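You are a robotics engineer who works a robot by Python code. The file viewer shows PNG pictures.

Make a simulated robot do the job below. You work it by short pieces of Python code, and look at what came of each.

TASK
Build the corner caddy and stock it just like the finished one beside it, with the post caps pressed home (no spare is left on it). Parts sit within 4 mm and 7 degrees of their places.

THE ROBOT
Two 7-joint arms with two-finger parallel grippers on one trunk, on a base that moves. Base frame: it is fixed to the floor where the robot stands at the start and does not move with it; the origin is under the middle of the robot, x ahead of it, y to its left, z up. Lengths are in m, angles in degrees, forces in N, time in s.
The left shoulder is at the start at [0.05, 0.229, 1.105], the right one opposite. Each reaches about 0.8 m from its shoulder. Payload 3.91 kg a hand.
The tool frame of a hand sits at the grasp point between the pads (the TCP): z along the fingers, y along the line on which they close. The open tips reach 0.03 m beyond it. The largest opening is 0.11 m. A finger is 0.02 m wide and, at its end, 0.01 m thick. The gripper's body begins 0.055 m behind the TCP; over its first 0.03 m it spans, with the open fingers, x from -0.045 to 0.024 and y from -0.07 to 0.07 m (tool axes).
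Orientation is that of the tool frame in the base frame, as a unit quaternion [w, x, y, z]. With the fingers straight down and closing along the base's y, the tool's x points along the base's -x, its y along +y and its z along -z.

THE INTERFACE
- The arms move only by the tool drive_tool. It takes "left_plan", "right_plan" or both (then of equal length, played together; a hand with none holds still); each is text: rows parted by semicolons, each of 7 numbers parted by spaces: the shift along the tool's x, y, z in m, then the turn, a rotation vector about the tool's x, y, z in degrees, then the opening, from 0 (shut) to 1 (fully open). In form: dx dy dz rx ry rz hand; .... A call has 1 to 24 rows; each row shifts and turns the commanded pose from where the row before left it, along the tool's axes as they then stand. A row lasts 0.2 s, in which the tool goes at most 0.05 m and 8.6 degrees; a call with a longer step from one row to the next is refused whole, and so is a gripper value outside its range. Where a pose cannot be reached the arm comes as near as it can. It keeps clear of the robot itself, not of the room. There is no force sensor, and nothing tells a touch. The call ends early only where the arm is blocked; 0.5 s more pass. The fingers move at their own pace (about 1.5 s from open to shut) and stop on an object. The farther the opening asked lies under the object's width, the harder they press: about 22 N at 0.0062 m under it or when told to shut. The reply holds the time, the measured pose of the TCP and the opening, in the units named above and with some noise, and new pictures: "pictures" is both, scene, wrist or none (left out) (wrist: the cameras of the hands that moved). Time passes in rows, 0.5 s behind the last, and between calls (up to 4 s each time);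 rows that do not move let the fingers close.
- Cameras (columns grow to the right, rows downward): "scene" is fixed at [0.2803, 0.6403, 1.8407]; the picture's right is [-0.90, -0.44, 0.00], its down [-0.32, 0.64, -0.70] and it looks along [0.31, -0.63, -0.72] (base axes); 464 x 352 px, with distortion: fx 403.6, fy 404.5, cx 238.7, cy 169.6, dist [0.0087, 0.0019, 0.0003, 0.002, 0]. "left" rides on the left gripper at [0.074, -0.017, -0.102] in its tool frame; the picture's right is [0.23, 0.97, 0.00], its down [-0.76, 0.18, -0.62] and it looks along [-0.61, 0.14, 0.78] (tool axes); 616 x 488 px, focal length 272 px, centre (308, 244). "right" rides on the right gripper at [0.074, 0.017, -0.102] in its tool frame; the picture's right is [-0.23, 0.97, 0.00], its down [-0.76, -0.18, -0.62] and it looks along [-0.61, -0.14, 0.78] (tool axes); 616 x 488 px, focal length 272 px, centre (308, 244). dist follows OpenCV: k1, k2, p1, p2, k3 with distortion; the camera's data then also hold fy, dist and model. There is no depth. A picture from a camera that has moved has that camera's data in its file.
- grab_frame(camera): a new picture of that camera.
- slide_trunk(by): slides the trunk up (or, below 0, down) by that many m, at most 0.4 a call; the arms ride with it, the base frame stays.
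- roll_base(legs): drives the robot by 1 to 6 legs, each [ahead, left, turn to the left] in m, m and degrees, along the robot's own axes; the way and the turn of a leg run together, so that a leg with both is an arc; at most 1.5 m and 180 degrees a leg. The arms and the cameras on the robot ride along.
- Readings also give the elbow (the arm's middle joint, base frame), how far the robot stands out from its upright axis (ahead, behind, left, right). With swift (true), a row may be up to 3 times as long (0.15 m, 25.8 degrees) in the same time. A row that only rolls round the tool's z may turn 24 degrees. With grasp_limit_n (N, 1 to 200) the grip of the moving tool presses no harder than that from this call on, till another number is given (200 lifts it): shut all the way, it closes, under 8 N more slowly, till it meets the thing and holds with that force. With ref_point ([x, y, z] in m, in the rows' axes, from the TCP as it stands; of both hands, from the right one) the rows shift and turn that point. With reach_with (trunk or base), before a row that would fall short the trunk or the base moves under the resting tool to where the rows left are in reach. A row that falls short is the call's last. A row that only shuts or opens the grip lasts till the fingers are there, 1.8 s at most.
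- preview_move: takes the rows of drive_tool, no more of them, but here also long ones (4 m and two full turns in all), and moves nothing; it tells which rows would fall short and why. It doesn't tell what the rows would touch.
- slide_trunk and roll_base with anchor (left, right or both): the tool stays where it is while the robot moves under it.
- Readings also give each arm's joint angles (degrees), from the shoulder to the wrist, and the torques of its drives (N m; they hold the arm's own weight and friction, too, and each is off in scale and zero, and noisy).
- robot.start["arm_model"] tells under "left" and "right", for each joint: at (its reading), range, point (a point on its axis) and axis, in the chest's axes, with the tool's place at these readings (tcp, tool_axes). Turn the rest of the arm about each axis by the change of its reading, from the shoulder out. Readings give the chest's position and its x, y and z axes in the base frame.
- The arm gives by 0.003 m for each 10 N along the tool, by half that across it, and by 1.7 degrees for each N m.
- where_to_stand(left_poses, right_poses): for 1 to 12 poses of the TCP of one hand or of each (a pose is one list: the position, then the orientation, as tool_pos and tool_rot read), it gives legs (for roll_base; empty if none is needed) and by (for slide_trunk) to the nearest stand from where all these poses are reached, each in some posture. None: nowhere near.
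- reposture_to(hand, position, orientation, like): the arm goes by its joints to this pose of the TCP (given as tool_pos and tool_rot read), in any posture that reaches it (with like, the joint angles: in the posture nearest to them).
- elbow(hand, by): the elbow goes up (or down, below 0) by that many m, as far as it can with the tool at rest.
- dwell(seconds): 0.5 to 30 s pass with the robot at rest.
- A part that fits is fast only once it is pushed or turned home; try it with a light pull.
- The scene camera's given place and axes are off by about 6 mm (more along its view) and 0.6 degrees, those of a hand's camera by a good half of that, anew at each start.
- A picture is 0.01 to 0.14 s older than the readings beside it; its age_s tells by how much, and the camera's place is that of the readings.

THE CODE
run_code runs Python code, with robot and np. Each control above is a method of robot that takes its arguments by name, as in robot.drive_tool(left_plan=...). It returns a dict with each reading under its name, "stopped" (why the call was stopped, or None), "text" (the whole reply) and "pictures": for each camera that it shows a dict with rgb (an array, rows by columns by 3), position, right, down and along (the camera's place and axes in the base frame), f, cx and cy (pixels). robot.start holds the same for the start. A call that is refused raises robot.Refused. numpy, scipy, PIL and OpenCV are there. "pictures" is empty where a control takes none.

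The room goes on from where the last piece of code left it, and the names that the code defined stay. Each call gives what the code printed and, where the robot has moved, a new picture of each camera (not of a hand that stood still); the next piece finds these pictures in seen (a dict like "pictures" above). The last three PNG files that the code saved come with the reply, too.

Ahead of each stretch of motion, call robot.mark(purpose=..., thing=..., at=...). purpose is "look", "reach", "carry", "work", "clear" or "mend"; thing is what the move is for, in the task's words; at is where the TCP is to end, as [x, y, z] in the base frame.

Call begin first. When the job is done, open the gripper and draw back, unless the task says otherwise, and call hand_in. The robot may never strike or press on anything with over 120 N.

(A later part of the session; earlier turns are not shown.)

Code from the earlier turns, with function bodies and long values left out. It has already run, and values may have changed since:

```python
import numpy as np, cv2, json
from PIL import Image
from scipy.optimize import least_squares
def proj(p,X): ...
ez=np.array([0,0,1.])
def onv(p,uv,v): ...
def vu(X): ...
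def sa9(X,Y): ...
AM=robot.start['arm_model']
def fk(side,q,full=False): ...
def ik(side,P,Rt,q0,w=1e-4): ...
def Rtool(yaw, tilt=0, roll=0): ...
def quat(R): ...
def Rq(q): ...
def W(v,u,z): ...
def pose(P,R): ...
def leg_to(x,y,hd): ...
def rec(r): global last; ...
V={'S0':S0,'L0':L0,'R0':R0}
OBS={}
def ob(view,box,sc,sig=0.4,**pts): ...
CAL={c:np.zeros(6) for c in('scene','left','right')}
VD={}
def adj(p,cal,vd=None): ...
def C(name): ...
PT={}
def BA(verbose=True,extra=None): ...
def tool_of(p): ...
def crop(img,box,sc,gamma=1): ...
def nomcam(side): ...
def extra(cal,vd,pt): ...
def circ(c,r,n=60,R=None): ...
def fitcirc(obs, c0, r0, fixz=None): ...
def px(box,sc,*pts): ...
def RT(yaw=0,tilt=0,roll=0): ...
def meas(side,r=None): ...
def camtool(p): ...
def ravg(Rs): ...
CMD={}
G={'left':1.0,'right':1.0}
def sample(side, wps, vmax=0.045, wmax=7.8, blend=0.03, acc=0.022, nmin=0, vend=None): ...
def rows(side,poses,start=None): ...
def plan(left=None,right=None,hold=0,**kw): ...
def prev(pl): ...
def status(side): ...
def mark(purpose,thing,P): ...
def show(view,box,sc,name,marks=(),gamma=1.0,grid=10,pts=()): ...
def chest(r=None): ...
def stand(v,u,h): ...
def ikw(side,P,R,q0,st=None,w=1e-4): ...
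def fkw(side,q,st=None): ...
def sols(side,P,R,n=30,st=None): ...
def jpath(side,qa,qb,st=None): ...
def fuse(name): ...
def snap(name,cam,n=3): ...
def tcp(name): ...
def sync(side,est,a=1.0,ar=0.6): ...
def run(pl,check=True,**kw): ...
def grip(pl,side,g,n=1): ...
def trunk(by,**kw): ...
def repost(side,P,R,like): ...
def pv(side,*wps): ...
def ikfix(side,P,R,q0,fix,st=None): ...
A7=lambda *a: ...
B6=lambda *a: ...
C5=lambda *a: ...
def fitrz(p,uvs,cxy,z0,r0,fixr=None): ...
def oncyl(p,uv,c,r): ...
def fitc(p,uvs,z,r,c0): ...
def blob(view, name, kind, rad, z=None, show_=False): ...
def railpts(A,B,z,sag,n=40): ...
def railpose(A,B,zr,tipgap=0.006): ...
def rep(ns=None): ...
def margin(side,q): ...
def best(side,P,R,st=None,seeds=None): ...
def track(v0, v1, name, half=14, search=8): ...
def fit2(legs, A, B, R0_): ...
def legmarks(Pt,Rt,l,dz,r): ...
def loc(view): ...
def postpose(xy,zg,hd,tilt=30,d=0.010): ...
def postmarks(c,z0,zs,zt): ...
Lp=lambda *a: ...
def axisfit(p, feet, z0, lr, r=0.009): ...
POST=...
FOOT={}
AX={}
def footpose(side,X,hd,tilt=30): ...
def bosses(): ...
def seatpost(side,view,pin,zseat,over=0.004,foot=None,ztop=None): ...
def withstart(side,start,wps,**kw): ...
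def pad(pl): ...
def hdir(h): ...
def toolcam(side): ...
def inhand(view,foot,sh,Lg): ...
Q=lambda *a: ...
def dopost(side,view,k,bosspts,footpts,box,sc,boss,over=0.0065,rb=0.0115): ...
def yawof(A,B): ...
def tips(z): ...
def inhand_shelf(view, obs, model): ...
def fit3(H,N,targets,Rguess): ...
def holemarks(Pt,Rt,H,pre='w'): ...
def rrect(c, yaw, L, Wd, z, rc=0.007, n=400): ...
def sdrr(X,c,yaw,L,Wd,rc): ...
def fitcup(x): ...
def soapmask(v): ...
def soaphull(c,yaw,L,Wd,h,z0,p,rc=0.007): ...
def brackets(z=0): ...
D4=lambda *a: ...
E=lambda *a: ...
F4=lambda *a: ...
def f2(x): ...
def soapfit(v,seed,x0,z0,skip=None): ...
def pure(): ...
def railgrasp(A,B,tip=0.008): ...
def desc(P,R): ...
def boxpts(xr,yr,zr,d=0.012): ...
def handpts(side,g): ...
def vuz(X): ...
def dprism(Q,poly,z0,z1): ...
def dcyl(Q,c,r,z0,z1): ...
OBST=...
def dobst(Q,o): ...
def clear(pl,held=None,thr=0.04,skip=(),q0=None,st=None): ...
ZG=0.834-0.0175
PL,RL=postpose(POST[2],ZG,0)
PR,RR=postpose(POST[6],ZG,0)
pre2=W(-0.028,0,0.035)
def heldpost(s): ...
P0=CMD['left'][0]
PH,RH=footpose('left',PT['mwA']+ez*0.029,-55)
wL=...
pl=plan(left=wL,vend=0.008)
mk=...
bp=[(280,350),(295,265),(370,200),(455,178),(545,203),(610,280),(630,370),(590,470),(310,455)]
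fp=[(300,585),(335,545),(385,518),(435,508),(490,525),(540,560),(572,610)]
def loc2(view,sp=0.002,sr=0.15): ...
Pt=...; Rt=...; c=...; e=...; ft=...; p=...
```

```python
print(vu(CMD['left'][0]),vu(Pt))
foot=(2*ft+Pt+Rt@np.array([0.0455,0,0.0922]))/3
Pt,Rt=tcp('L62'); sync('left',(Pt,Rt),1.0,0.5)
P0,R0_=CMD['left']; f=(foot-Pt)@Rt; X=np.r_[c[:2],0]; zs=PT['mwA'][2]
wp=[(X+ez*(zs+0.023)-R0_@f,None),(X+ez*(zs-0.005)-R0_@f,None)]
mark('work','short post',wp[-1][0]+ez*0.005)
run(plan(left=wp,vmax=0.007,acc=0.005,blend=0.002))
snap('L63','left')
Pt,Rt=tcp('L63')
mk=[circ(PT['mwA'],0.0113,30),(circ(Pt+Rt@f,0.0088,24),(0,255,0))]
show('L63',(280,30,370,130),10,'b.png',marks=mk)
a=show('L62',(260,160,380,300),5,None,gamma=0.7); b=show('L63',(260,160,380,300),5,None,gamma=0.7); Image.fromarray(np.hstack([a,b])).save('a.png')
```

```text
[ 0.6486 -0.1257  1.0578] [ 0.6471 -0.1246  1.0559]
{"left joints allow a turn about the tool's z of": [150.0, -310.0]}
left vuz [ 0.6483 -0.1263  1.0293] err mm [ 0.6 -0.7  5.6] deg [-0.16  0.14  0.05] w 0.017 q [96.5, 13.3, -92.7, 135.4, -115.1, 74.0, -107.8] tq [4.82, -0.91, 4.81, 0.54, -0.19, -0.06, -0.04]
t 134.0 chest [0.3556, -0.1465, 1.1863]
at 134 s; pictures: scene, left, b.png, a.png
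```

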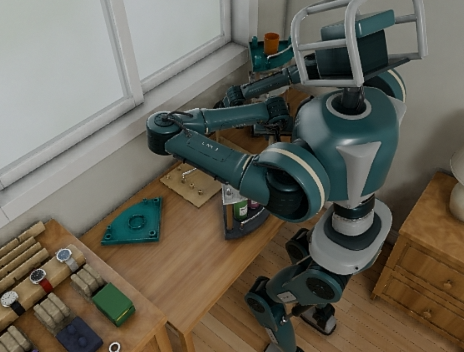

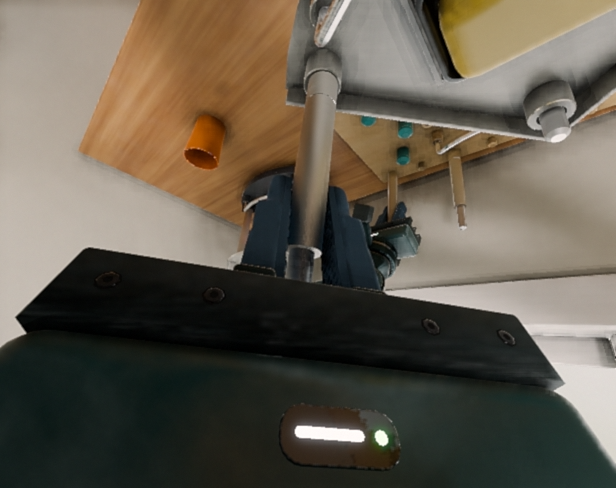

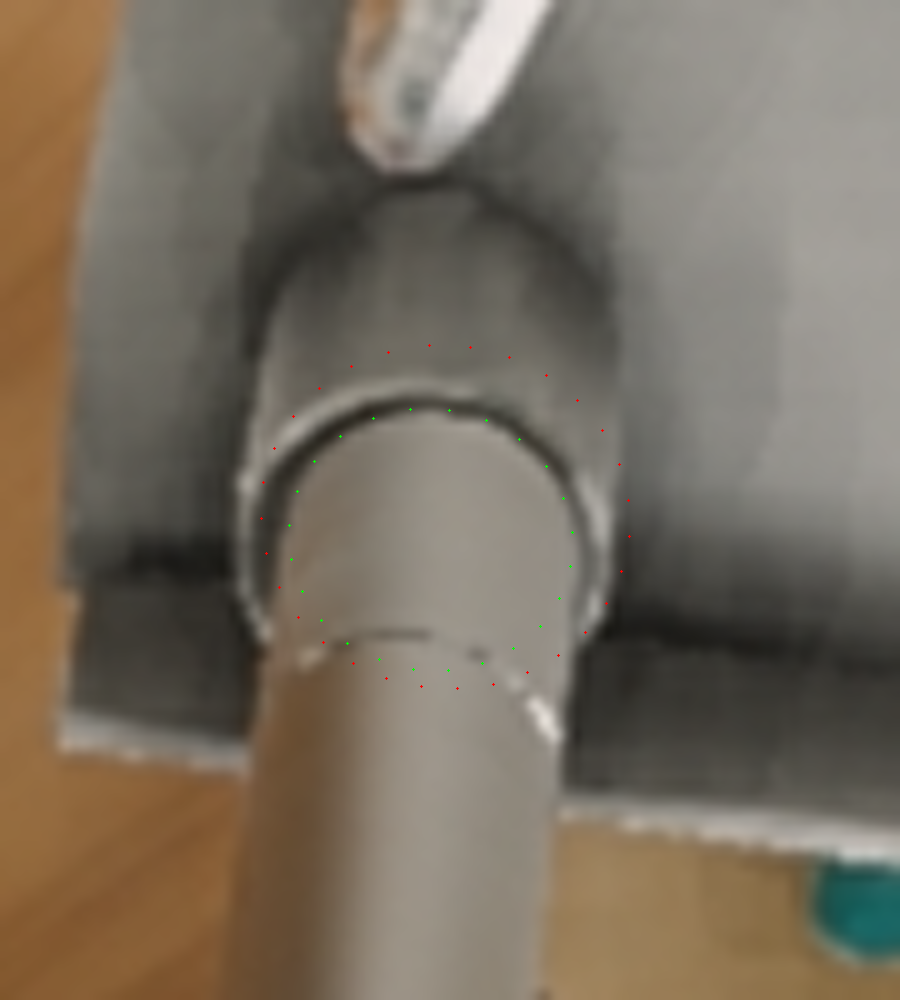

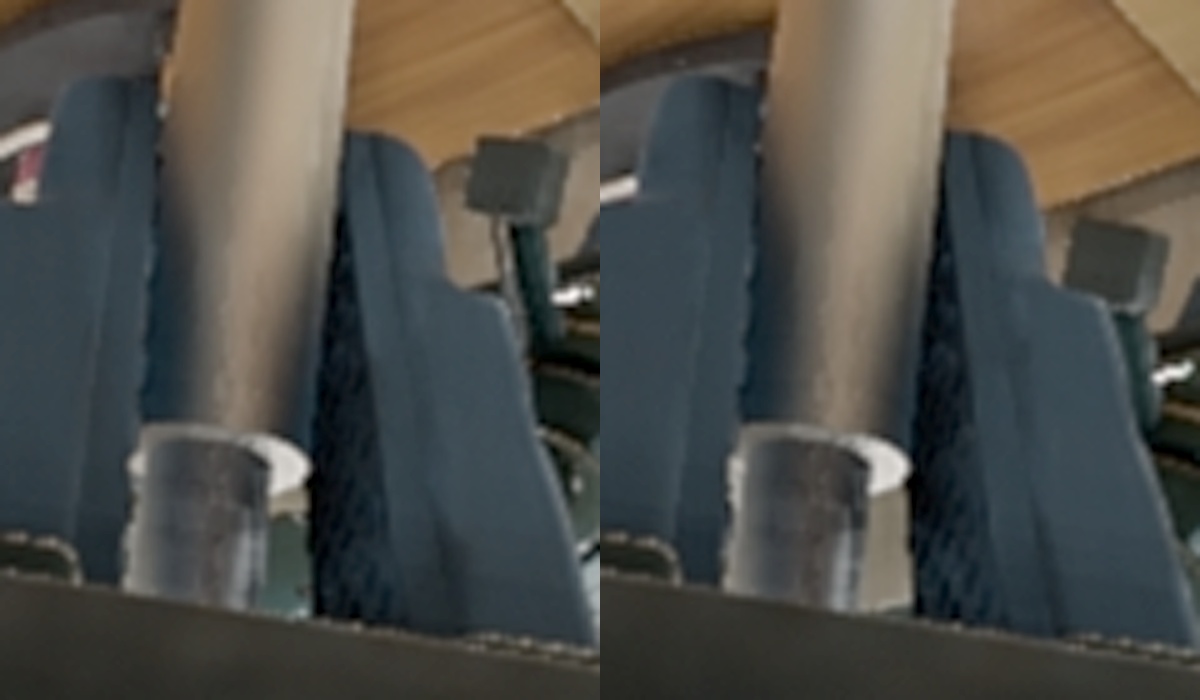

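```python
for k in 'ABC': pass
OBST['postA']=('c',vu(PT['mwA'])[:2],0.009,0.92,1.078); OBST.pop('post6',None)
PA,RA=CMD['left']
st=(PA+ez*0.003,RA)
TEAL0=W(0.925,0.24,0.84)
wL=[(st[0]-hdir(-55)*0.025+ez*0.058,RA,0.33),(st[0]-hdir(-55)*0.02+ez*0.10,RA,0.33),(W(0.74,0.06,1.13),RT(-30,18),0.5),(W(0.86,0.22,1.02),RT(0,0),0.7),(TEAL0,RT(2,0),0.75)]
PH,RH=footpose('right',PT['mwB']+ez*0.029,55); P0=CMD['right'][0]
wR=[(P0+ez*0.034,RR,0.05),(P0+W(-0.045,0.005,0.105),RR,0.05),(W(0.89,-0.14,1.07),RT(20,30),0.05),(W(0.77,0.03,1.10),RT(50,30),0.05),(PH+W(0.02,0,0.035),RH,0.05),(PH+ez*0.015,RH,0.05),(PH,RH,0.05)]
gv=G['left']; G['left']=0.33
a=withstart('left',st,wL); G['left']=gv
b=sample('right',wR,vend=0.008)
print(len(a),len(b))
pl=pad({'left':a,'right':[(*CMD['right'],0.05)]*3+b})
clear(pl,held={'right':heldpost('right')},thr=0.06); print(vu(hdir(-55)))
Pc,Rc=chest()
for dz in (0,0.04,0.09):
    s_=(Pc+ez*dz,Rc)
    for nm,P,R in [('grasp',W(0.93,0.24,0.755),RT(2)),('hover',W(0.69,-0.028,1.125),RT(182)),('seat',W(0.69,-0.028,1.066),RT(182))]:
        q,e,aa=ikw('left',P,R,[90,15,-90,110,-100,90,-100 if nm=='grasp' else 120],s_,3e-5); print(dz,nm,q.round(0),round(e,4),round(margin('left',q)))
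print(AM['left']['range'])
```

```text
18 17
left n 20 end q [  75.   42.  -95.   69.  -95.   72. -150.] min margin 5 elbow [0.663 0.356 1.122]
right n 20 end q [ 96.   0. -87. 120.  69. -78.  69.] min margin 23 elbow [ 0.738 -0.275  1.22 ]
arms (0.104, 18, 'upper', 'body')
   ('right', 'held', 'caddy') (0.005, 19)
   ('left', 'fing', 'postA') (0.008, 0)
   ('right', 'body', 'sill') (0.018, 4)
   ('right', 'fore', 'model') (0.026, 3)
   ('left', 'body', 'postA') (0.027, 0)
   ('right', 'fing', 'wall') (0.032, 3)
   ('left', 'fore', 'sill') (0.035, 17)
   ('left', 'body', 'sill') (0.038, 17)
   ('right', 'held', 'wall') (0.042, 0)
   ('right', 'body', 'wall') (0.044, 0)
   ('right', 'held', 'sill') (0.048, 5)
   ('right', 'body', 'model') (0.049, 3)
   ('right', 'body', 'post4') (0.051, 0)
   ('right', 'fing', 'sill') (0.051, 6)
   ('right', 'cam', 'postA') (0.06, 12)
[ 0.5736 -0.8192  0.    ]
0 grasp [  66.   34.  -93.   54.  -97.   65. -156.] 0.0 16
0 hover [ 99.  22. -73. 118. -73. 104. 101.] 0.0 11
0 seat [ 94.  23. -80. 122. -81.  98. 101.] 0.0 17
0.04 grasp [  61.   29.  -92.   44.  -97.   61. -161.] 0.0 11
0.04 hover [ 95.  23. -77. 121. -78. 100. 101.] 0.0 15
0.04 seat [ 91.  24. -85. 123. -86.  94. 101.] 0.0 21
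0.09 grasp [  58.   20.  -95.   26.  -90.   55. -170.] 0.0008 2
0.09 hover [ 91.  24. -83. 123. -85.  95. 101.] 0.0 20
0.09 seat [ 87.  24. -91. 123. -94.  90. 101.] 0.0 21
[[-66.0, 170.0], [-23.0, 147.0], [-147.0, 147.0], [2.0, 144.0], [-164.0, 164.0], [-115.0, 115.0], [-172.0, 172.0]]
at 134 s; pictures: none, as the robot has not moved
```

```python
run({'left':[(PA-ez*0.0025,RA,0.05),(PA-ez*0.0025,RA,0.05)]})
st=(PA+ez*0.003,RA)
mark('clear','short post',st[0]-hdir(-55)*0.02+ez*0.10)
run({'left':[(st[0],RA,0.05),(st[0],RA,0.33)]})
wL=[(st[0]-hdir(-55)*0.025+ez*0.058,RA,0.33),(st[0]-hdir(-55)*0.02+ez*0.10,RA,0.33),(W(0.74,0.06,1.13),RT(-22,18),0.5),(W(0.86,0.22,1.02),RT(6,0),0.7),(TEAL0,RT(8,0),0.75)]
a=sample('left',wL)
pl=pad({'left':a,'right':[(*CMD['right'],0.05)]*3+b})
mark('carry','short post',PH)
run(pl)
snap('L64','left'); snap('R64','right')
Pt,Rt=tcp('R64')
mk=[circ(PT['mwB'],0.0113,30),(circ(Pt+Rt@FOOT['right'],0.0088,24),(0,255,0)),circ(PT['mwC'],0.0113,30)]
show('R64',(0,0,616,488),2,'a.png',marks=mk)
show('R64',(245,20,335,120),10,'b.png',marks=mk)
show('L64',(0,0,616,488),2,'c.png',pts=['tA','tB','tC','trA','trB'])
```

```text
{"left joints allow a turn about the tool's z of": [150.0, -310.0]}
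left vuz [ 0.6488 -0.1263  1.0293] err mm [ 1.1 -0.7  8.1] deg [-0.2   0.03  0.07] w 0.017 q [96.4, 13.4, -92.8, 135.3, -115.2, 73.8, -108.0] tq [4.82, -0.1, 3.26, 1.02, 0.18, 0.12, -0.06]
t 134.7 chest [0.3553, -0.1464, 1.1864]
{"left joints allow a turn about the tool's z of": [150.0, -310.0]}
left vuz [ 0.6491 -0.1272  1.0309] err mm [ 1.4 -1.7  4.2] deg [0.06 0.47 0.24] w 0.0362 q [96.7, 13.3, -92.3, 135.1, -114.0, 74.0, -108.4] tq [6.33, -0.64, 7.41, 0.62, -0.48, -0.15, -0.09]
t 135.4 chest [0.3556, -0.1465, 1.1861]
{"left joints allow a turn about the tool's z of": [20.0, -310.0], "right joints allow a turn about the tool's z of": [130.0, -250.0]}
left vuz [0.9254 0.2385 0.8418] err mm [ 0.4 -1.5  1.8] deg [ 0.28  0.4  -0.2 ] w 0.082 q [75.6, 41.5, -95.4, 68.6, -94.8, 72.5, -144.1] tq [9.5, 1.05, 7.38, 1.59, -0.05, -0.05, -0.05]
right vuz [0.657  0.0711 1.056 ] err mm [-0.6 -0.4 -0.5] deg [ 0.09 -0.06  0.03] w 0.0172 q [96.3, 0.4, -87.0, 120.6, 69.3, -77.5, 68.8] tq [10.74, 1.4, 7.24, -0.5, -0.35, 0.23, 0.0]
t 140.0 chest [0.3561, -0.1462, 1.1876]
at 140 s; pictures: scene, right, left, a.png, b.png, c.png
```

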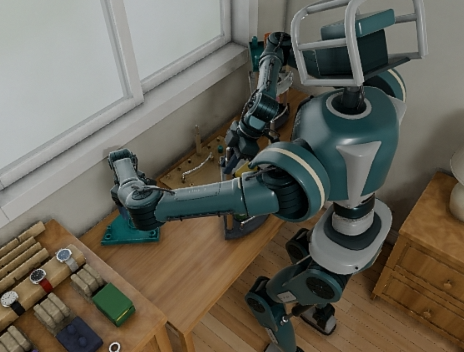

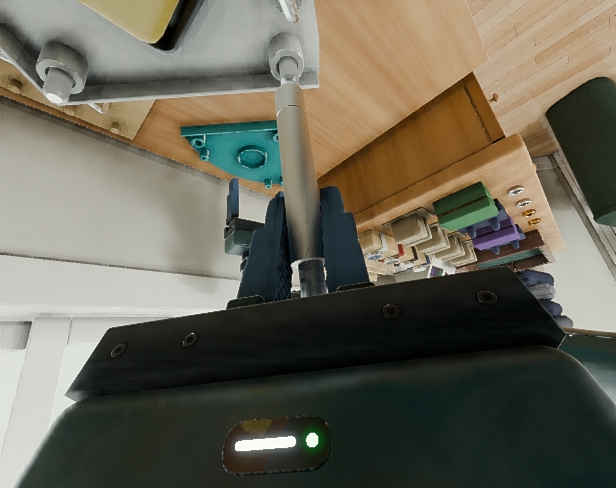

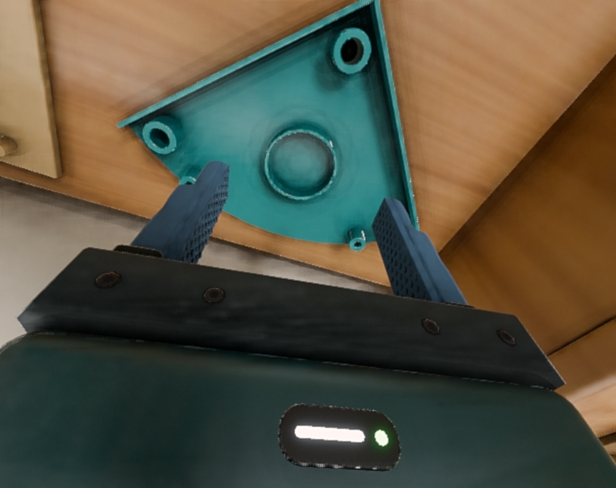

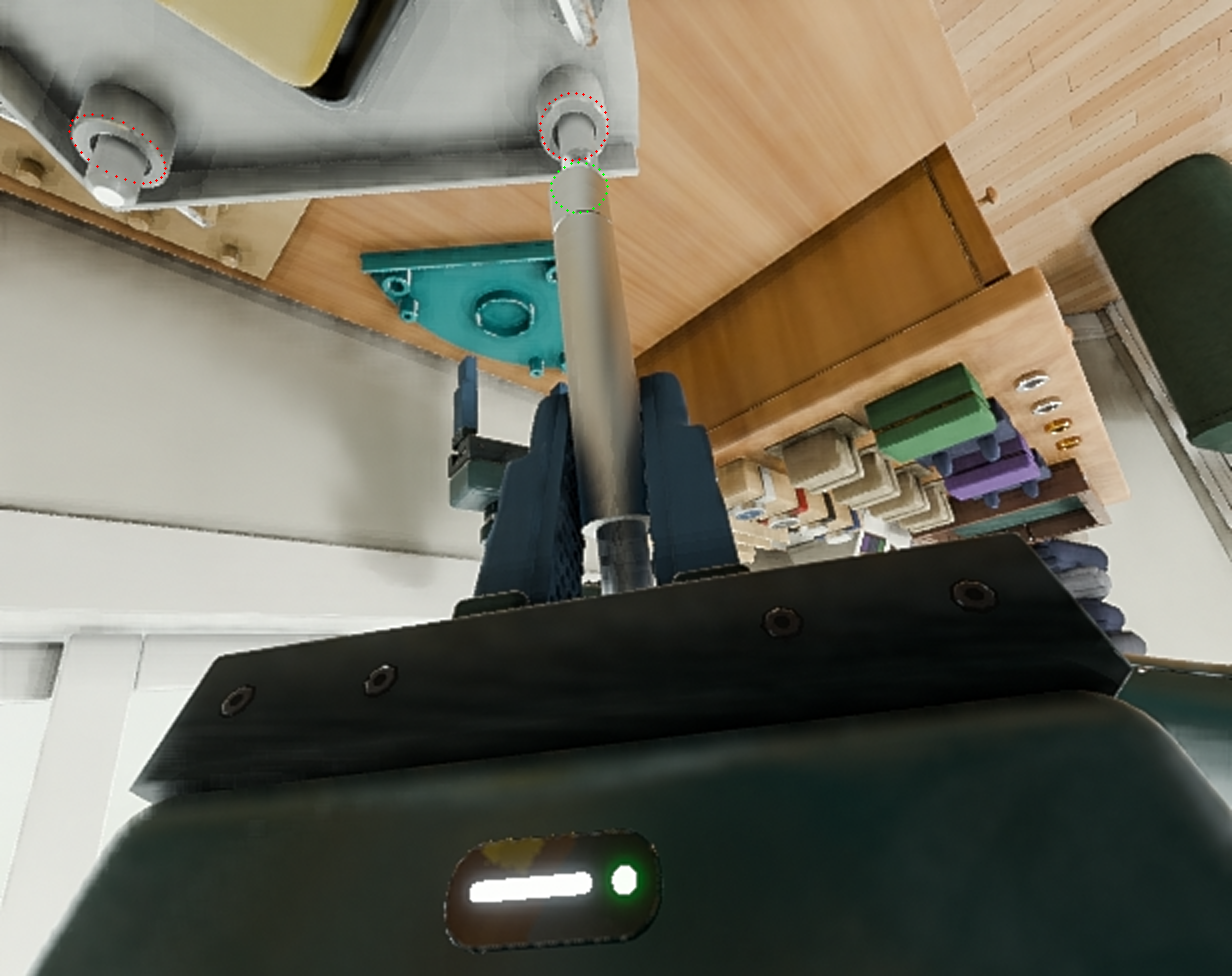

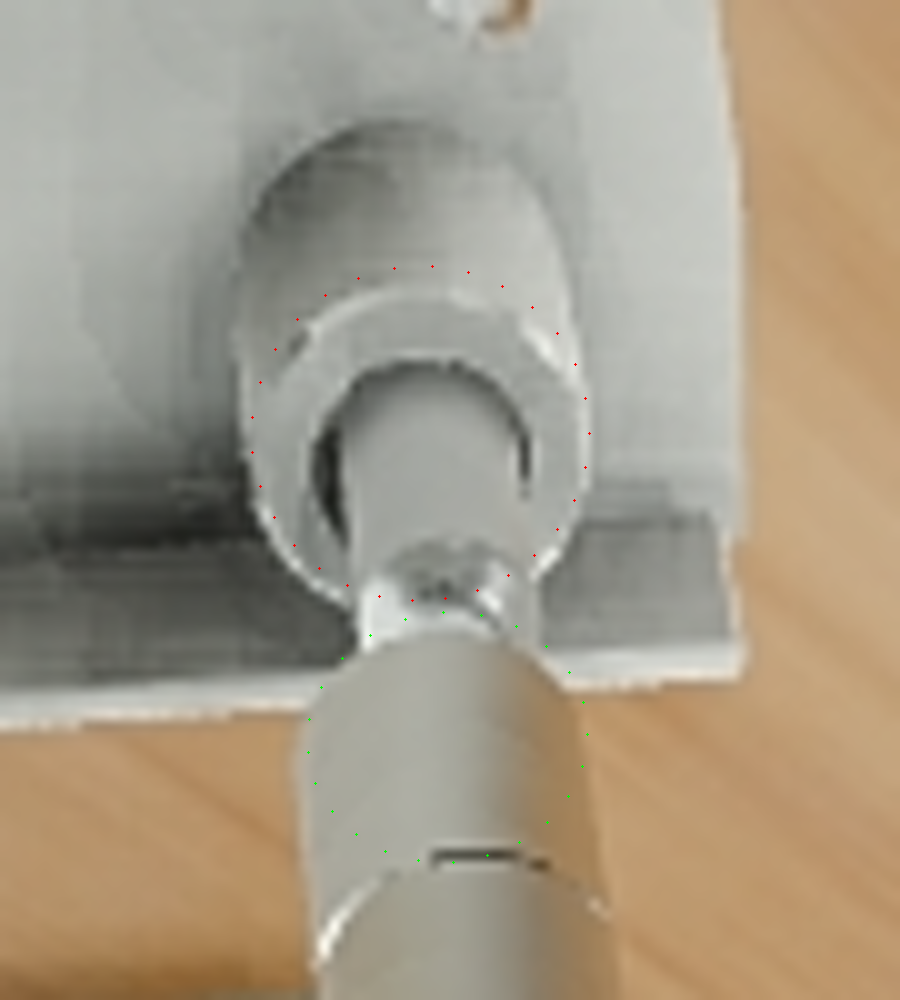

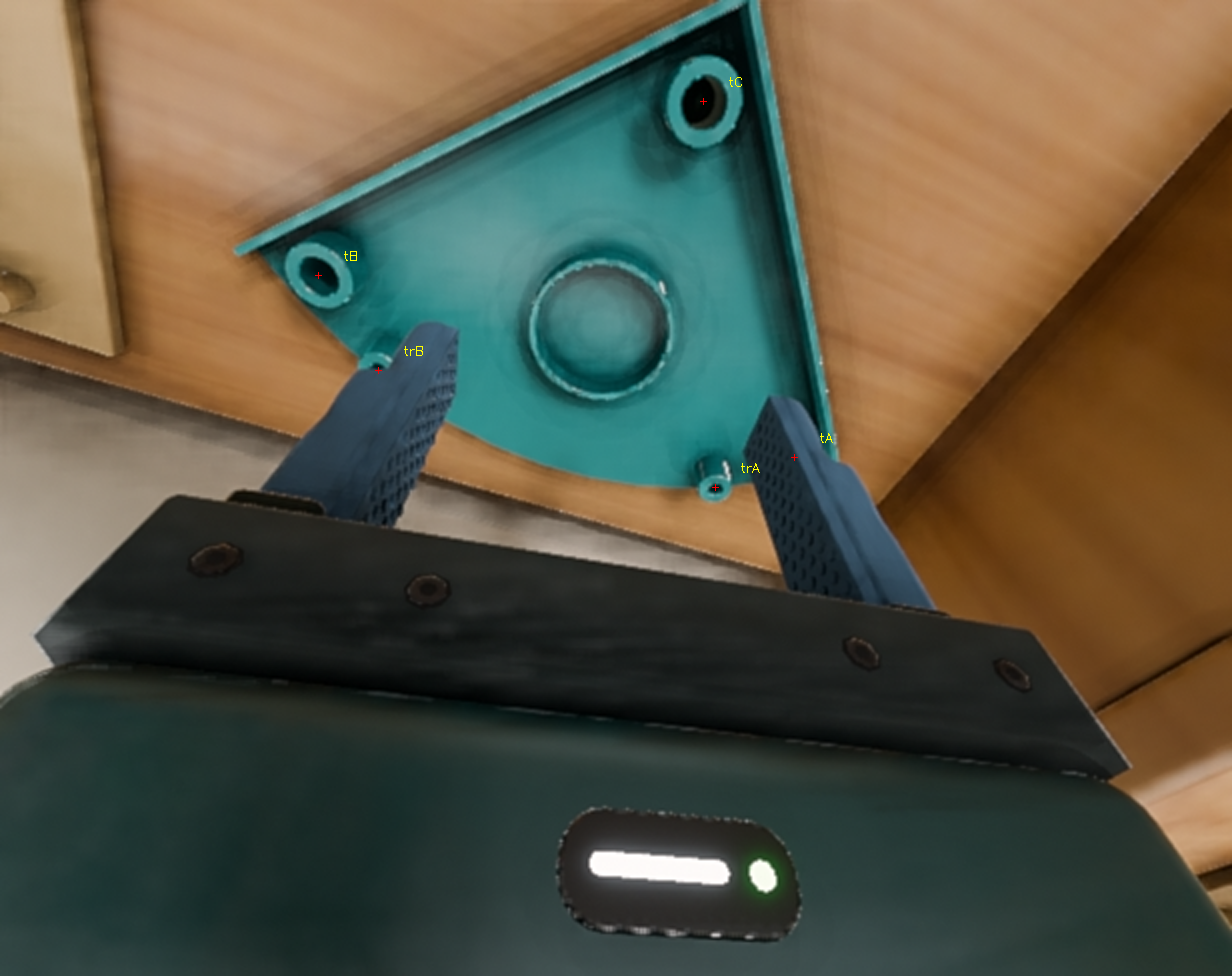

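```python
p=C('R64')
bp=[(250,450),(268,375),(330,310),(420,285),(510,310),(565,375),(588,460),(555,555),(320,590),(262,520)]
fp=[(305,725),(330,680),(380,642),(440,630),(505,642),(555,675),(585,730)]
sp=[(342,440),(365,392),(430,370),(495,392),(522,445)]
box=(245,20)
c,e=fitc(p,px(box,10,*bp),PT['mwB'][2],0.0115,PT['mwB']); print(vu(c-PT['mwB'])*1000,e)
OBS[('R64','mwB')]=(proj(p,c)[0],0.3)
show('R64',(20,35,100,115),10,'a.png',marks=[circ(PT['mwC'],0.0113,30),circ(PT['mwC']+ez*0.0214,0.004,16)])
ob('R64',(0,0),2,0.6,mwC=(118,152))
Pt,Rt=loc('R64'); p=C('R64')
c,e=fitc(p,px(box,10,*bp),PT['mwB'][2],0.0115,PT['mwB'])
s_,e=fitc(p,px(box,10,*sp),PT['mwB'][2]-0.0005,0.006,PT['mwB']); print('stud-boss',vu(s_-c)*1000,e)
ft,e=fitc(p,px(box,10,*fp),(Pt+Rt@FOOT['right'])[2],0.0088,c); print(vu(c-PT['mwB'])*1000,vu(ft-c)*1000,vu(Pt+Rt@FOOT['right']-c)*1000,vu(Rt@AX['right']))
```

```text
[1.1492 0.7786 0.    ] 0.10773842615587213
R64 shift [-0.4 -0.1 -1. ] res {'mwB': 0.4, 'mwC': 1.0}
stud-boss [-0.5696  0.5688 -0.5   ] 0.14143198035495072
[0.1735 0.2247 0.    ] [ 0.2896 -1.1476 28.1214] [-0.685  -1.5439 28.1214] [-0.0002 -0.      1.    ]
at 140 s; pictures: a.png
```

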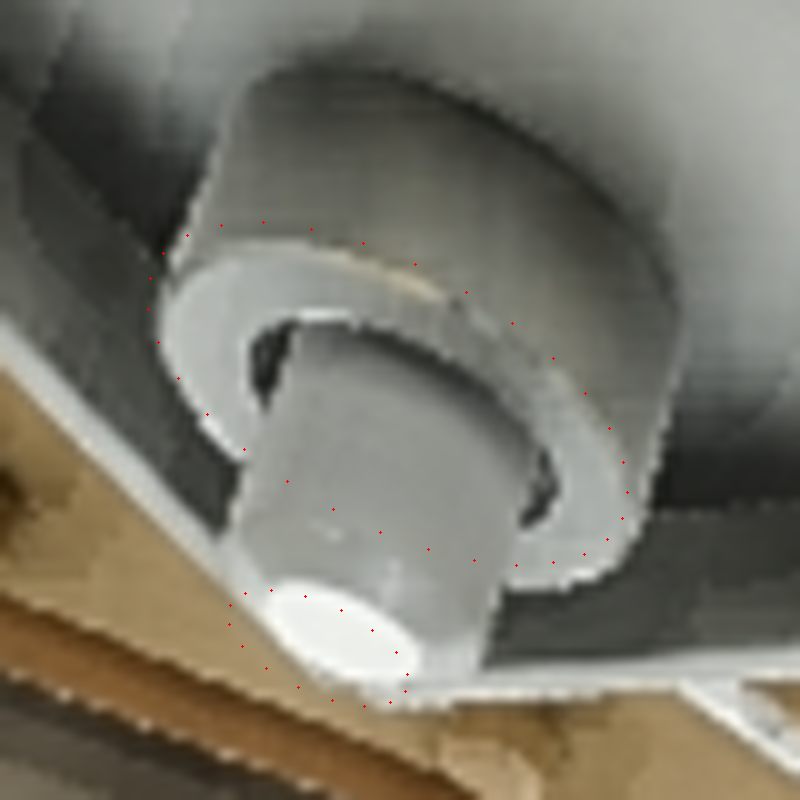

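```python
ob('R64',(20,35),10,0.4,mwC=(400,415))
Pt,Rt=loc('R64'); p=C('R64')
c,e=fitc(p,px(box,10,*bp),PT['mwB'][2],0.0115,PT['mwB'])
s_,e=fitc(p,px(box,10,*sp),PT['mwB'][2]-0.0005,0.006,PT['mwB'])
ft,e=fitc(p,px(box,10,*fp),(Pt+Rt@FOOT['right'])[2],0.0088,c); print(vu(s_-c)*1000,vu(ft-c)*1000,vu(Pt+Rt@FOOT['right']-c)*1000)
def seat2(side,view,pin,foot,zs,over=0.007):
    Pt,Rt=tcp(view); sync(side,(Pt,Rt),1.0,0.6)
    P0,R0_=CMD[side]; f=(foot-Pt)@Rt; X=np.r_[pin[:2],0]
    wp=[(X+ez*(zs+0.023)-R0_@f,None),(X+ez*(zs-over)-R0_@f,None)]
    mark('work','short post',wp[-1][0]+ez*over)
    run(plan(**{side:wp},vmax=0.007,acc=0.005,blend=0.002)); return f
f=seat2('right','R64',(c+2*s_)/3,(2*ft+Pt+Rt@FOOT['right'])/3,PT['mwB'][2])
snap('R65','right')
Pt,Rt=tcp('R65')
mk=[circ(PT['mwB'],0.0113,30),(circ(Pt+Rt@f,0.0088,24),(0,255,0))]
show('R65',(245,40,335,130),10,'b.png',marks=mk)
a=show('R64',(250,160,370,300),5,None,gamma=0.7); b=show('R65',(250,160,370,300),5,None,gamma=0.7); Image.fromarray(np.hstack([a,b])).save('a.png')
```

```text
R64 shift [-0.6 -0.3 -0.5] res {'mwB': 0.3, 'mwC': 0.5}
[-0.5771  0.571  -0.5   ] [ 0.0952 -1.3519 28.5494] [-0.8795 -1.7481 28.5494]
{"right joints allow a turn about the tool's z of": [130.0, -270.0]}
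right vuz [0.6572 0.0727 1.0264] err mm [0.5 0.9 5.9] deg [ 0.21 -0.23 -0.03] w 0.0172 q [93.2, -0.2, -91.3, 120.7, 63.6, -75.7, 70.4] tq [6.59, -0.5, 1.91, 0.12, 0.73, 0.0, 0.05]
t 141.6 chest [0.3556, -0.1464, 1.1879]
at 142 s; pictures: scene, right, b.png, a.png
```

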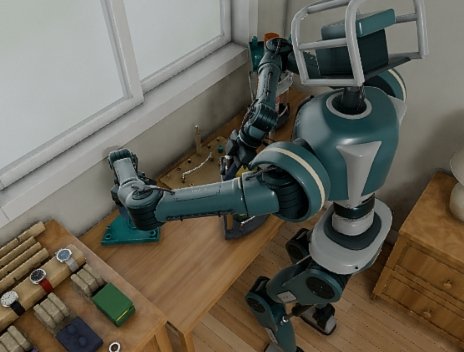

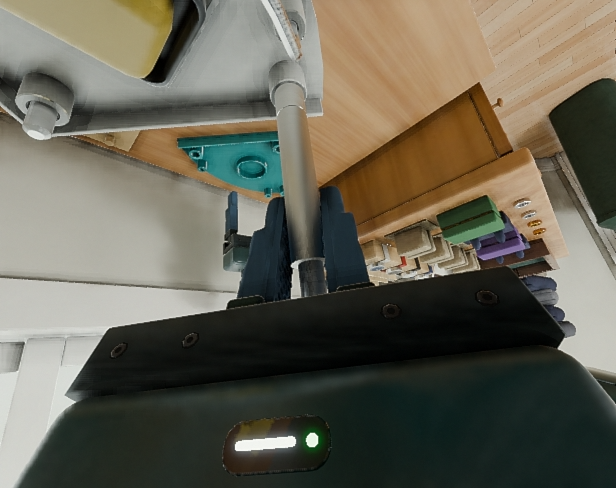

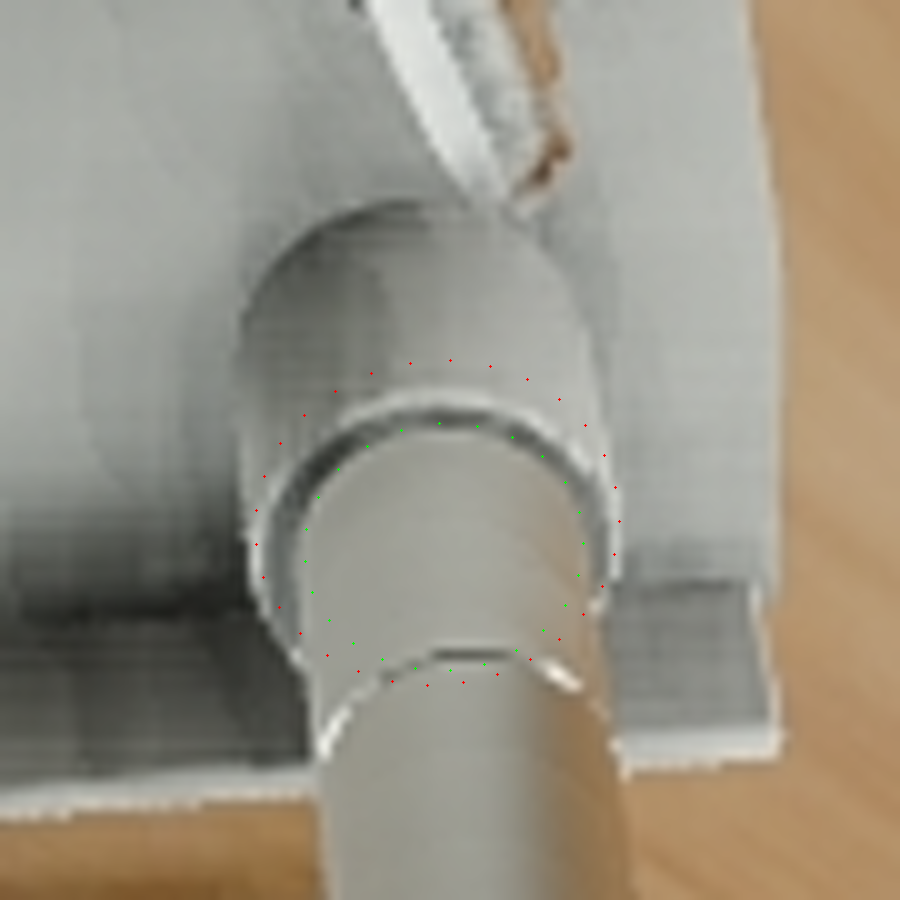

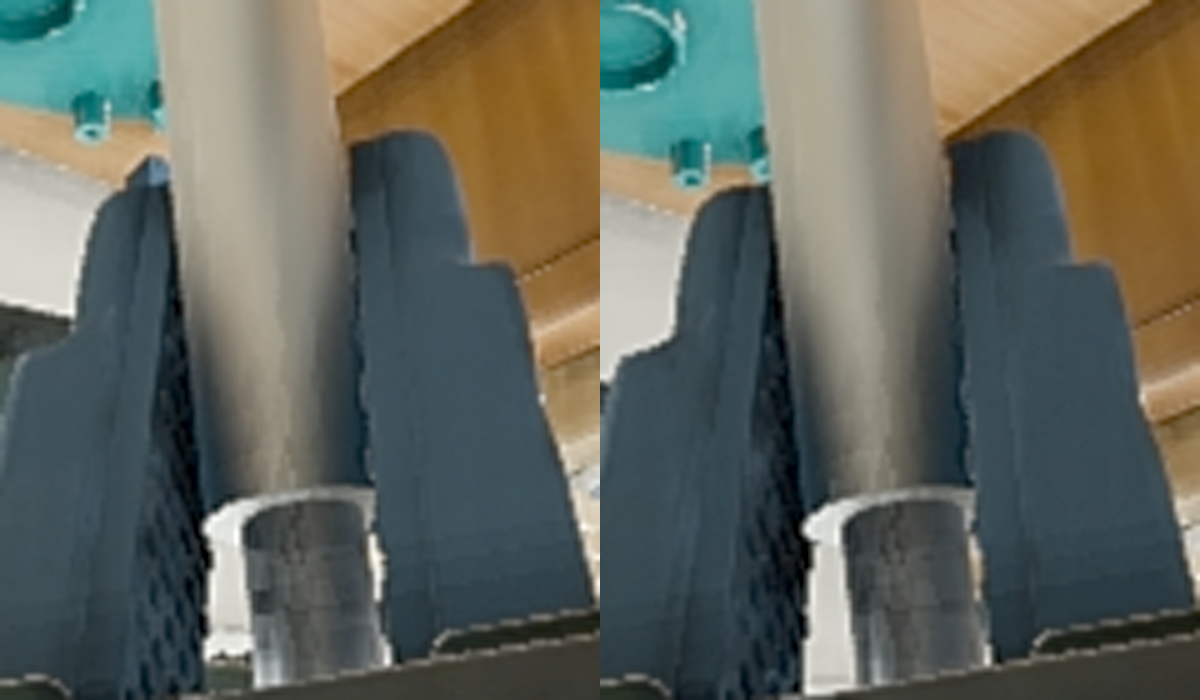

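```python
OBST['postB']=('c',vu(PT['mwB'])[:2],0.009,0.92,1.078)
PB,RB=CMD['right']; st=(PB+ez*0.0055,RB)
PR,RR=postpose(POST[4],ZG+0.001,0)
wR=[(st[0]-hdir(55)*0.025+ez*0.058,RB,0.33),(st[0]-hdir(55)*0.02+ez*0.10,RB,0.33),(W(0.80,-0.02,1.12),RT(25,30),0.33),(W(0.93,-0.135,1.0),RT(3,30),0.33),(PR+pre2+W(-0.01,0,0.04),RR,0.33),(PR+pre2,RR,0.33),(PR,RR,0.30)]
gv=G['right']; G['right']=0.33
b=withstart('right',st,wR,vend=0.008); G['right']=gv
clear({'right':b,'left':[(*CMD['left'],0.75)]*len(b)},thr=0.06)
```

```text
right n 18 end q [ 73.  16. -99.  66.  50. -55.  67.] min margin 20 elbow [ 0.719 -0.361  1.094]
left n 18 end q [  75.   42.  -95.   68.  -95.   72. -144.] min margin 28 elbow [0.664 0.355 1.124]
arms (0.107, 1, 'upper', 'body')
   ('right', 'fing', 'postB') (0.008, 0)
   ('right', 'fing', 'post4') (0.008, 17)
   ('right', 'body', 'post4') (0.011, 17)
   ('right', 'body', 'postB') (0.025, 0)
   ('right', 'fing', 'wall') (0.028, 17)
   ('right', 'body', 'sill') (0.029, 17)
   ('left', 'body', 'sill') (0.033, 17)
   ('left', 'fore', 'sill') (0.035, 0)
   ('right', 'body', 'wall') (0.04, 17)
   ('right', 'fing', 'sill') (0.046, 12)
   ('right', 'fore', 'sill') (0.057, 17)
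at 142 s; pictures: none, as the robot has not moved
```

```python
mark('clear','short post',wR[1][0])
run({'right':[(st[0],RB,0.05),(st[0],RB,0.33)]})
mark('reach','short post',PR)
run(plan(right=wR,vend=0.008))
snap('R66','right')
show('R66',(260,60,350,300),5,'b.png',marks=postmarks(POST[4],0.7235,0.8355,0.875),gamma=0.7)
```

```text
{"right joints allow a turn about the tool's z of": [130.0, -260.0]}
right vuz [0.6566 0.0725 1.0278] err mm [-0.1  0.8  1.8] deg [-0.03  0.13  0.01] w 0.0364 q [93.3, -0.2, -91.0, 120.5, 64.5, -75.9, 70.0] tq [10.88, 0.8, 7.16, 0.12, -0.29, 0.19, 0.0]
t 142.5 chest [0.3561, -0.1462, 1.1876]
{"right joints allow a turn about the tool's z of": [160.0, -250.0]}
right vuz [ 0.9971 -0.1451  0.8282] err mm [0.6 0.4 2. ] deg [ 0.3  -0.05 -0.14] w 0.033 q [73.0, 16.3, -99.2, 66.8, 50.7, -55.6, 67.4] tq [15.91, -0.27, 6.16, 1.32, -0.34, 0.22, 0.09]
t 146.7 chest [0.3554, -0.1474, 1.1858]
at 147 s; pictures: scene, right, b.png
```

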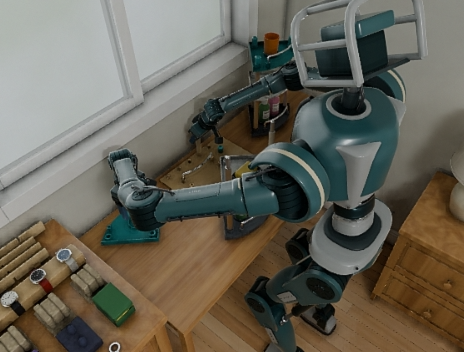

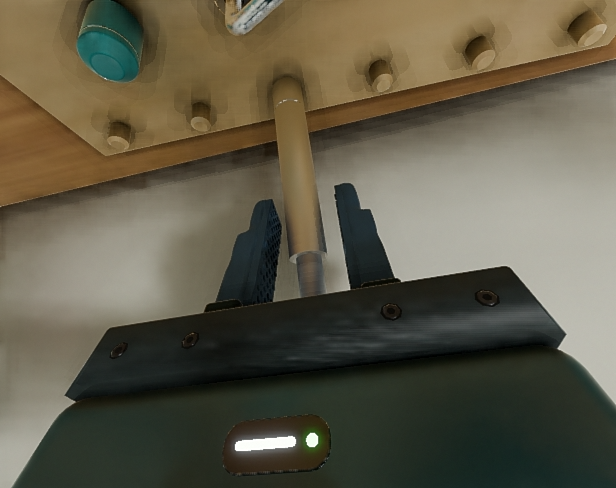

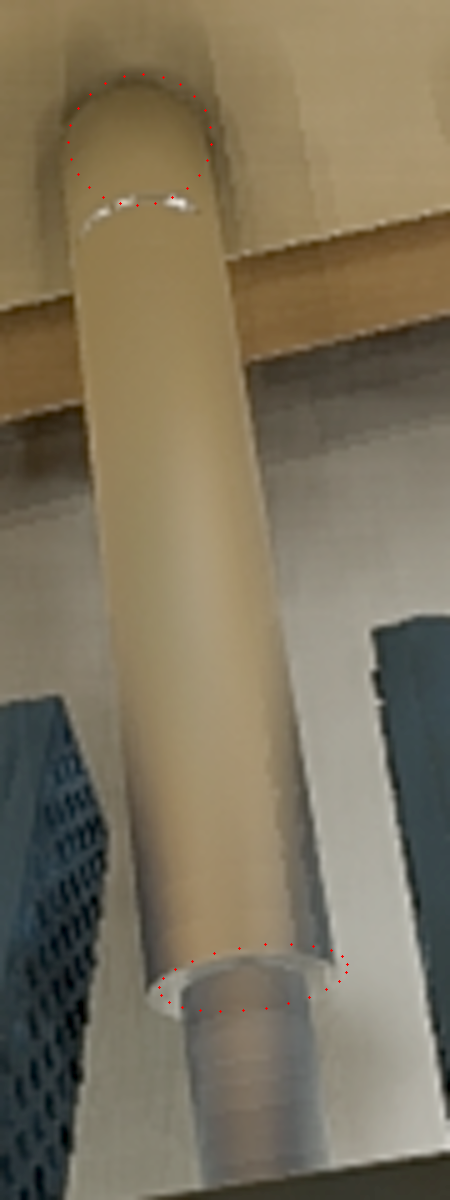

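```python
Pt,Rt=tcp('R66'); X=onv(C('R66'),(308.6,257),vu(np.r_[POST[4][:2],0])[0]); d=(X-Pt)@Rt; print(d)
PR2=CMD['right'][0]+RR@np.array([0,d[1],0])
run({'right':[(PR2,RR,0.24),(PR2,RR,0.2),(PR2,RR,0.05)]})
snap('R67','right')
show('R67',(260,60,350,300),5,'b.png',marks=postmarks(POST[4],0.7235,0.8355,0.875),gamma=0.7)
```

```text
[-0.0061 -0.0009 -0.0048]
{"right joints allow a turn about the tool's z of": [160.0, -250.0]}
right vuz [ 0.9975 -0.1462  0.8293] err mm [1.  0.2 3.1] deg [ 0.3  -0.05 -0.14] w 0.0172 q [73.0, 16.6, -99.2, 67.0, 50.7, -55.6, 67.3] tq [15.93, 0.24, 6.26, 0.84, -0.3, 0.25, 0.03]
t 147.9 chest [0.3553, -0.1474, 1.1858]
at 148 s; pictures: scene, right, b.png
```

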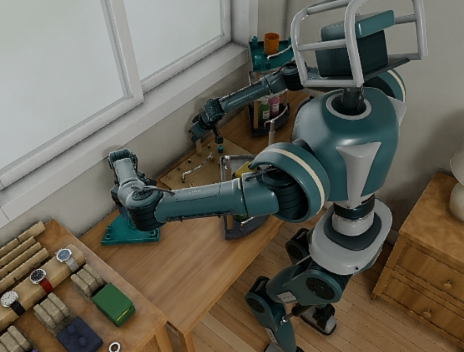

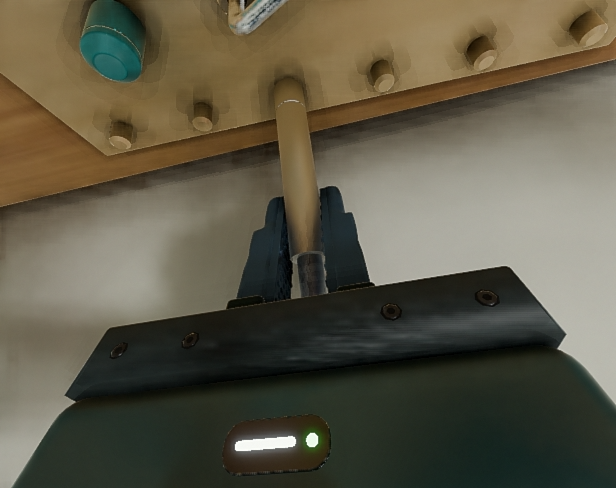

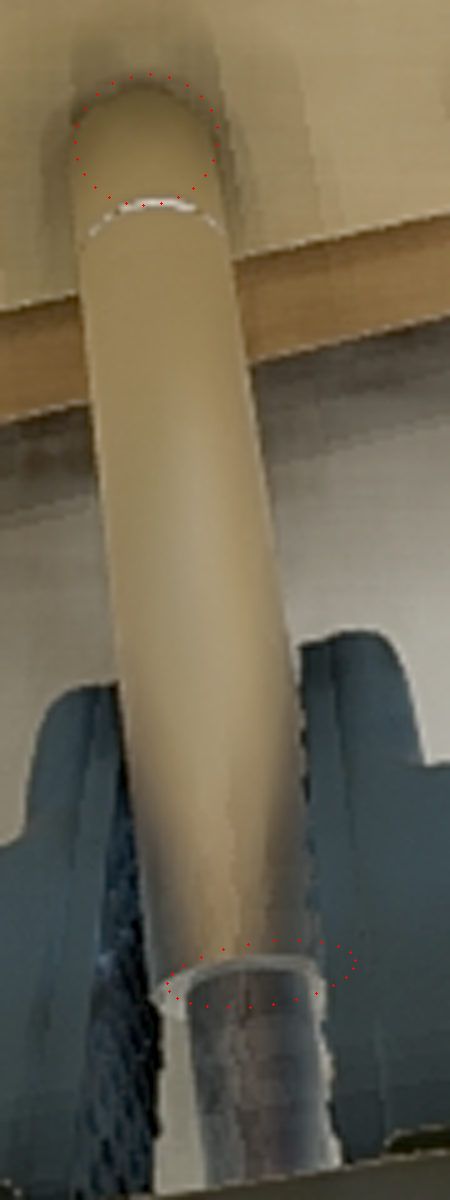

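```python
FOOT['right'],AX['right'],e=inhand('R67',px((260,60),5,(75,130),(100,98),(143,86),(190,98),(214,130)),px((260,60),5,(250,988))[0],0.1115); print(FOOT['right'],AX['right'],e)
Pt,Rt=tcp('R67'); print((np.r_[POST[4][:2],0.7235]-Pt)@Rt)
FOOT['right']=FOOT['right']+np.array([0,0,0.0007])
OBST.pop('post4',None)
PH,RH=footpose('right',PT['mwC']+ez*0.030,5); P0=CMD['right'][0]
wR=[(P0+ez*0.034,RR,0.05),(P0+W(-0.045,0.005,0.105),RR,0.05),(W(0.88,-0.06,1.075),RT(5,30),0.05),(PH+W(0.03,0,0.035),RH,0.05),(PH+ez*0.015,RH,0.05),(PH,RH,0.05)]
pl=plan(right=wR,vend=0.008)
pl2={'right':pl['right']+[(PH-ez*0.034,RH,0.05)]}
clear(pl2,held={'right':heldpost('right')},thr=0.07); prev(pl); print(vu(PH))
```

```text
[0.0496 0.     0.0911] [-0.5012  0.005  -0.8653] [0.3 0.1 0.6 0.1 0.3 1.7 0.1]
[0.0499 0.0003 0.0931]
right n 14 end q [ 93.  10. -92. 119.  63. -95. 104.] min margin 18 elbow [ 0.738 -0.331  1.203]
   ('right', 'held', 'caddy') (-0.023, 13)
   ('right', 'body', 'sill') (0.013, 1)
   ('right', 'fing', 'wall') (0.028, 0)
   ('right', 'body', 'postA') (0.033, 13)
   ('right', 'held', 'wall') (0.039, 0)
   ('right', 'body', 'wall') (0.04, 0)
   ('right', 'fing', 'caddy') (0.045, 13)
   ('right', 'fing', 'sill') (0.047, 1)
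   ('right', 'held', 'sill') (0.047, 2)
   ('right', 'body', 'postB') (0.053, 13)
   ('right', 'fore', 'sill') (0.057, 0)
   ('right', 'cam', 'postB') (0.06, 13)
   ('right', 'upper', 'model') (0.065, 3)
   ('right', 'cam', 'caddy') (0.065, 4)
   ('right', 'fore', 'postA') (0.065, 13)
   ('right', 'cam', 'postA') (0.067, 13)
13 rows: every row is in reach
[ 0.7533 -0.0323  1.0598]
at 148 s; pictures: scene
```

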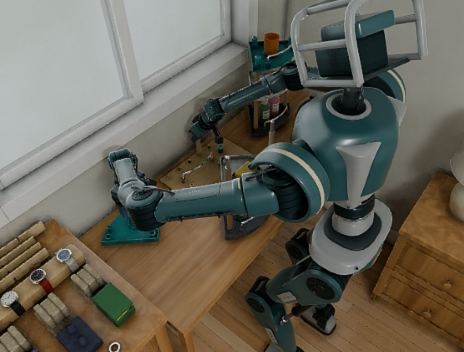

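```python
mark('carry','short post',PH)
run(pl)
snap('R68','right')
Pt,Rt=tcp('R68')
mk=[circ(PT['mwC'],0.0113,30),(circ(Pt+Rt@FOOT['right'],0.0088,24),(0,255,0))]
show('R68',(0,0,616,488),2,'a.png',marks=mk,pts=['cap1','cap2','cap3','r3R','r2R','r1R','r1L','r2L','r3L'])
show('R68',(245,20,335,120),10,'b.png',marks=mk)
```

```text
{"right joints allow a turn about the tool's z of": [80.0, -280.0]}
right vuz [ 0.7533 -0.0306  1.0596] err mm [ 0.   1.8 -0.2] deg [-0.13 -0.14 -0.07] w 0.0172 q [96.7, 10.4, -87.4, 118.9, 68.1, -96.8, 102.1] tq [11.19, 1.2, 6.79, -0.09, -0.49, 0.04, 0.0]
t 151.0 chest [0.3565, -0.1465, 1.1844]
at 151 s; pictures: scene, right, a.png, b.png
```

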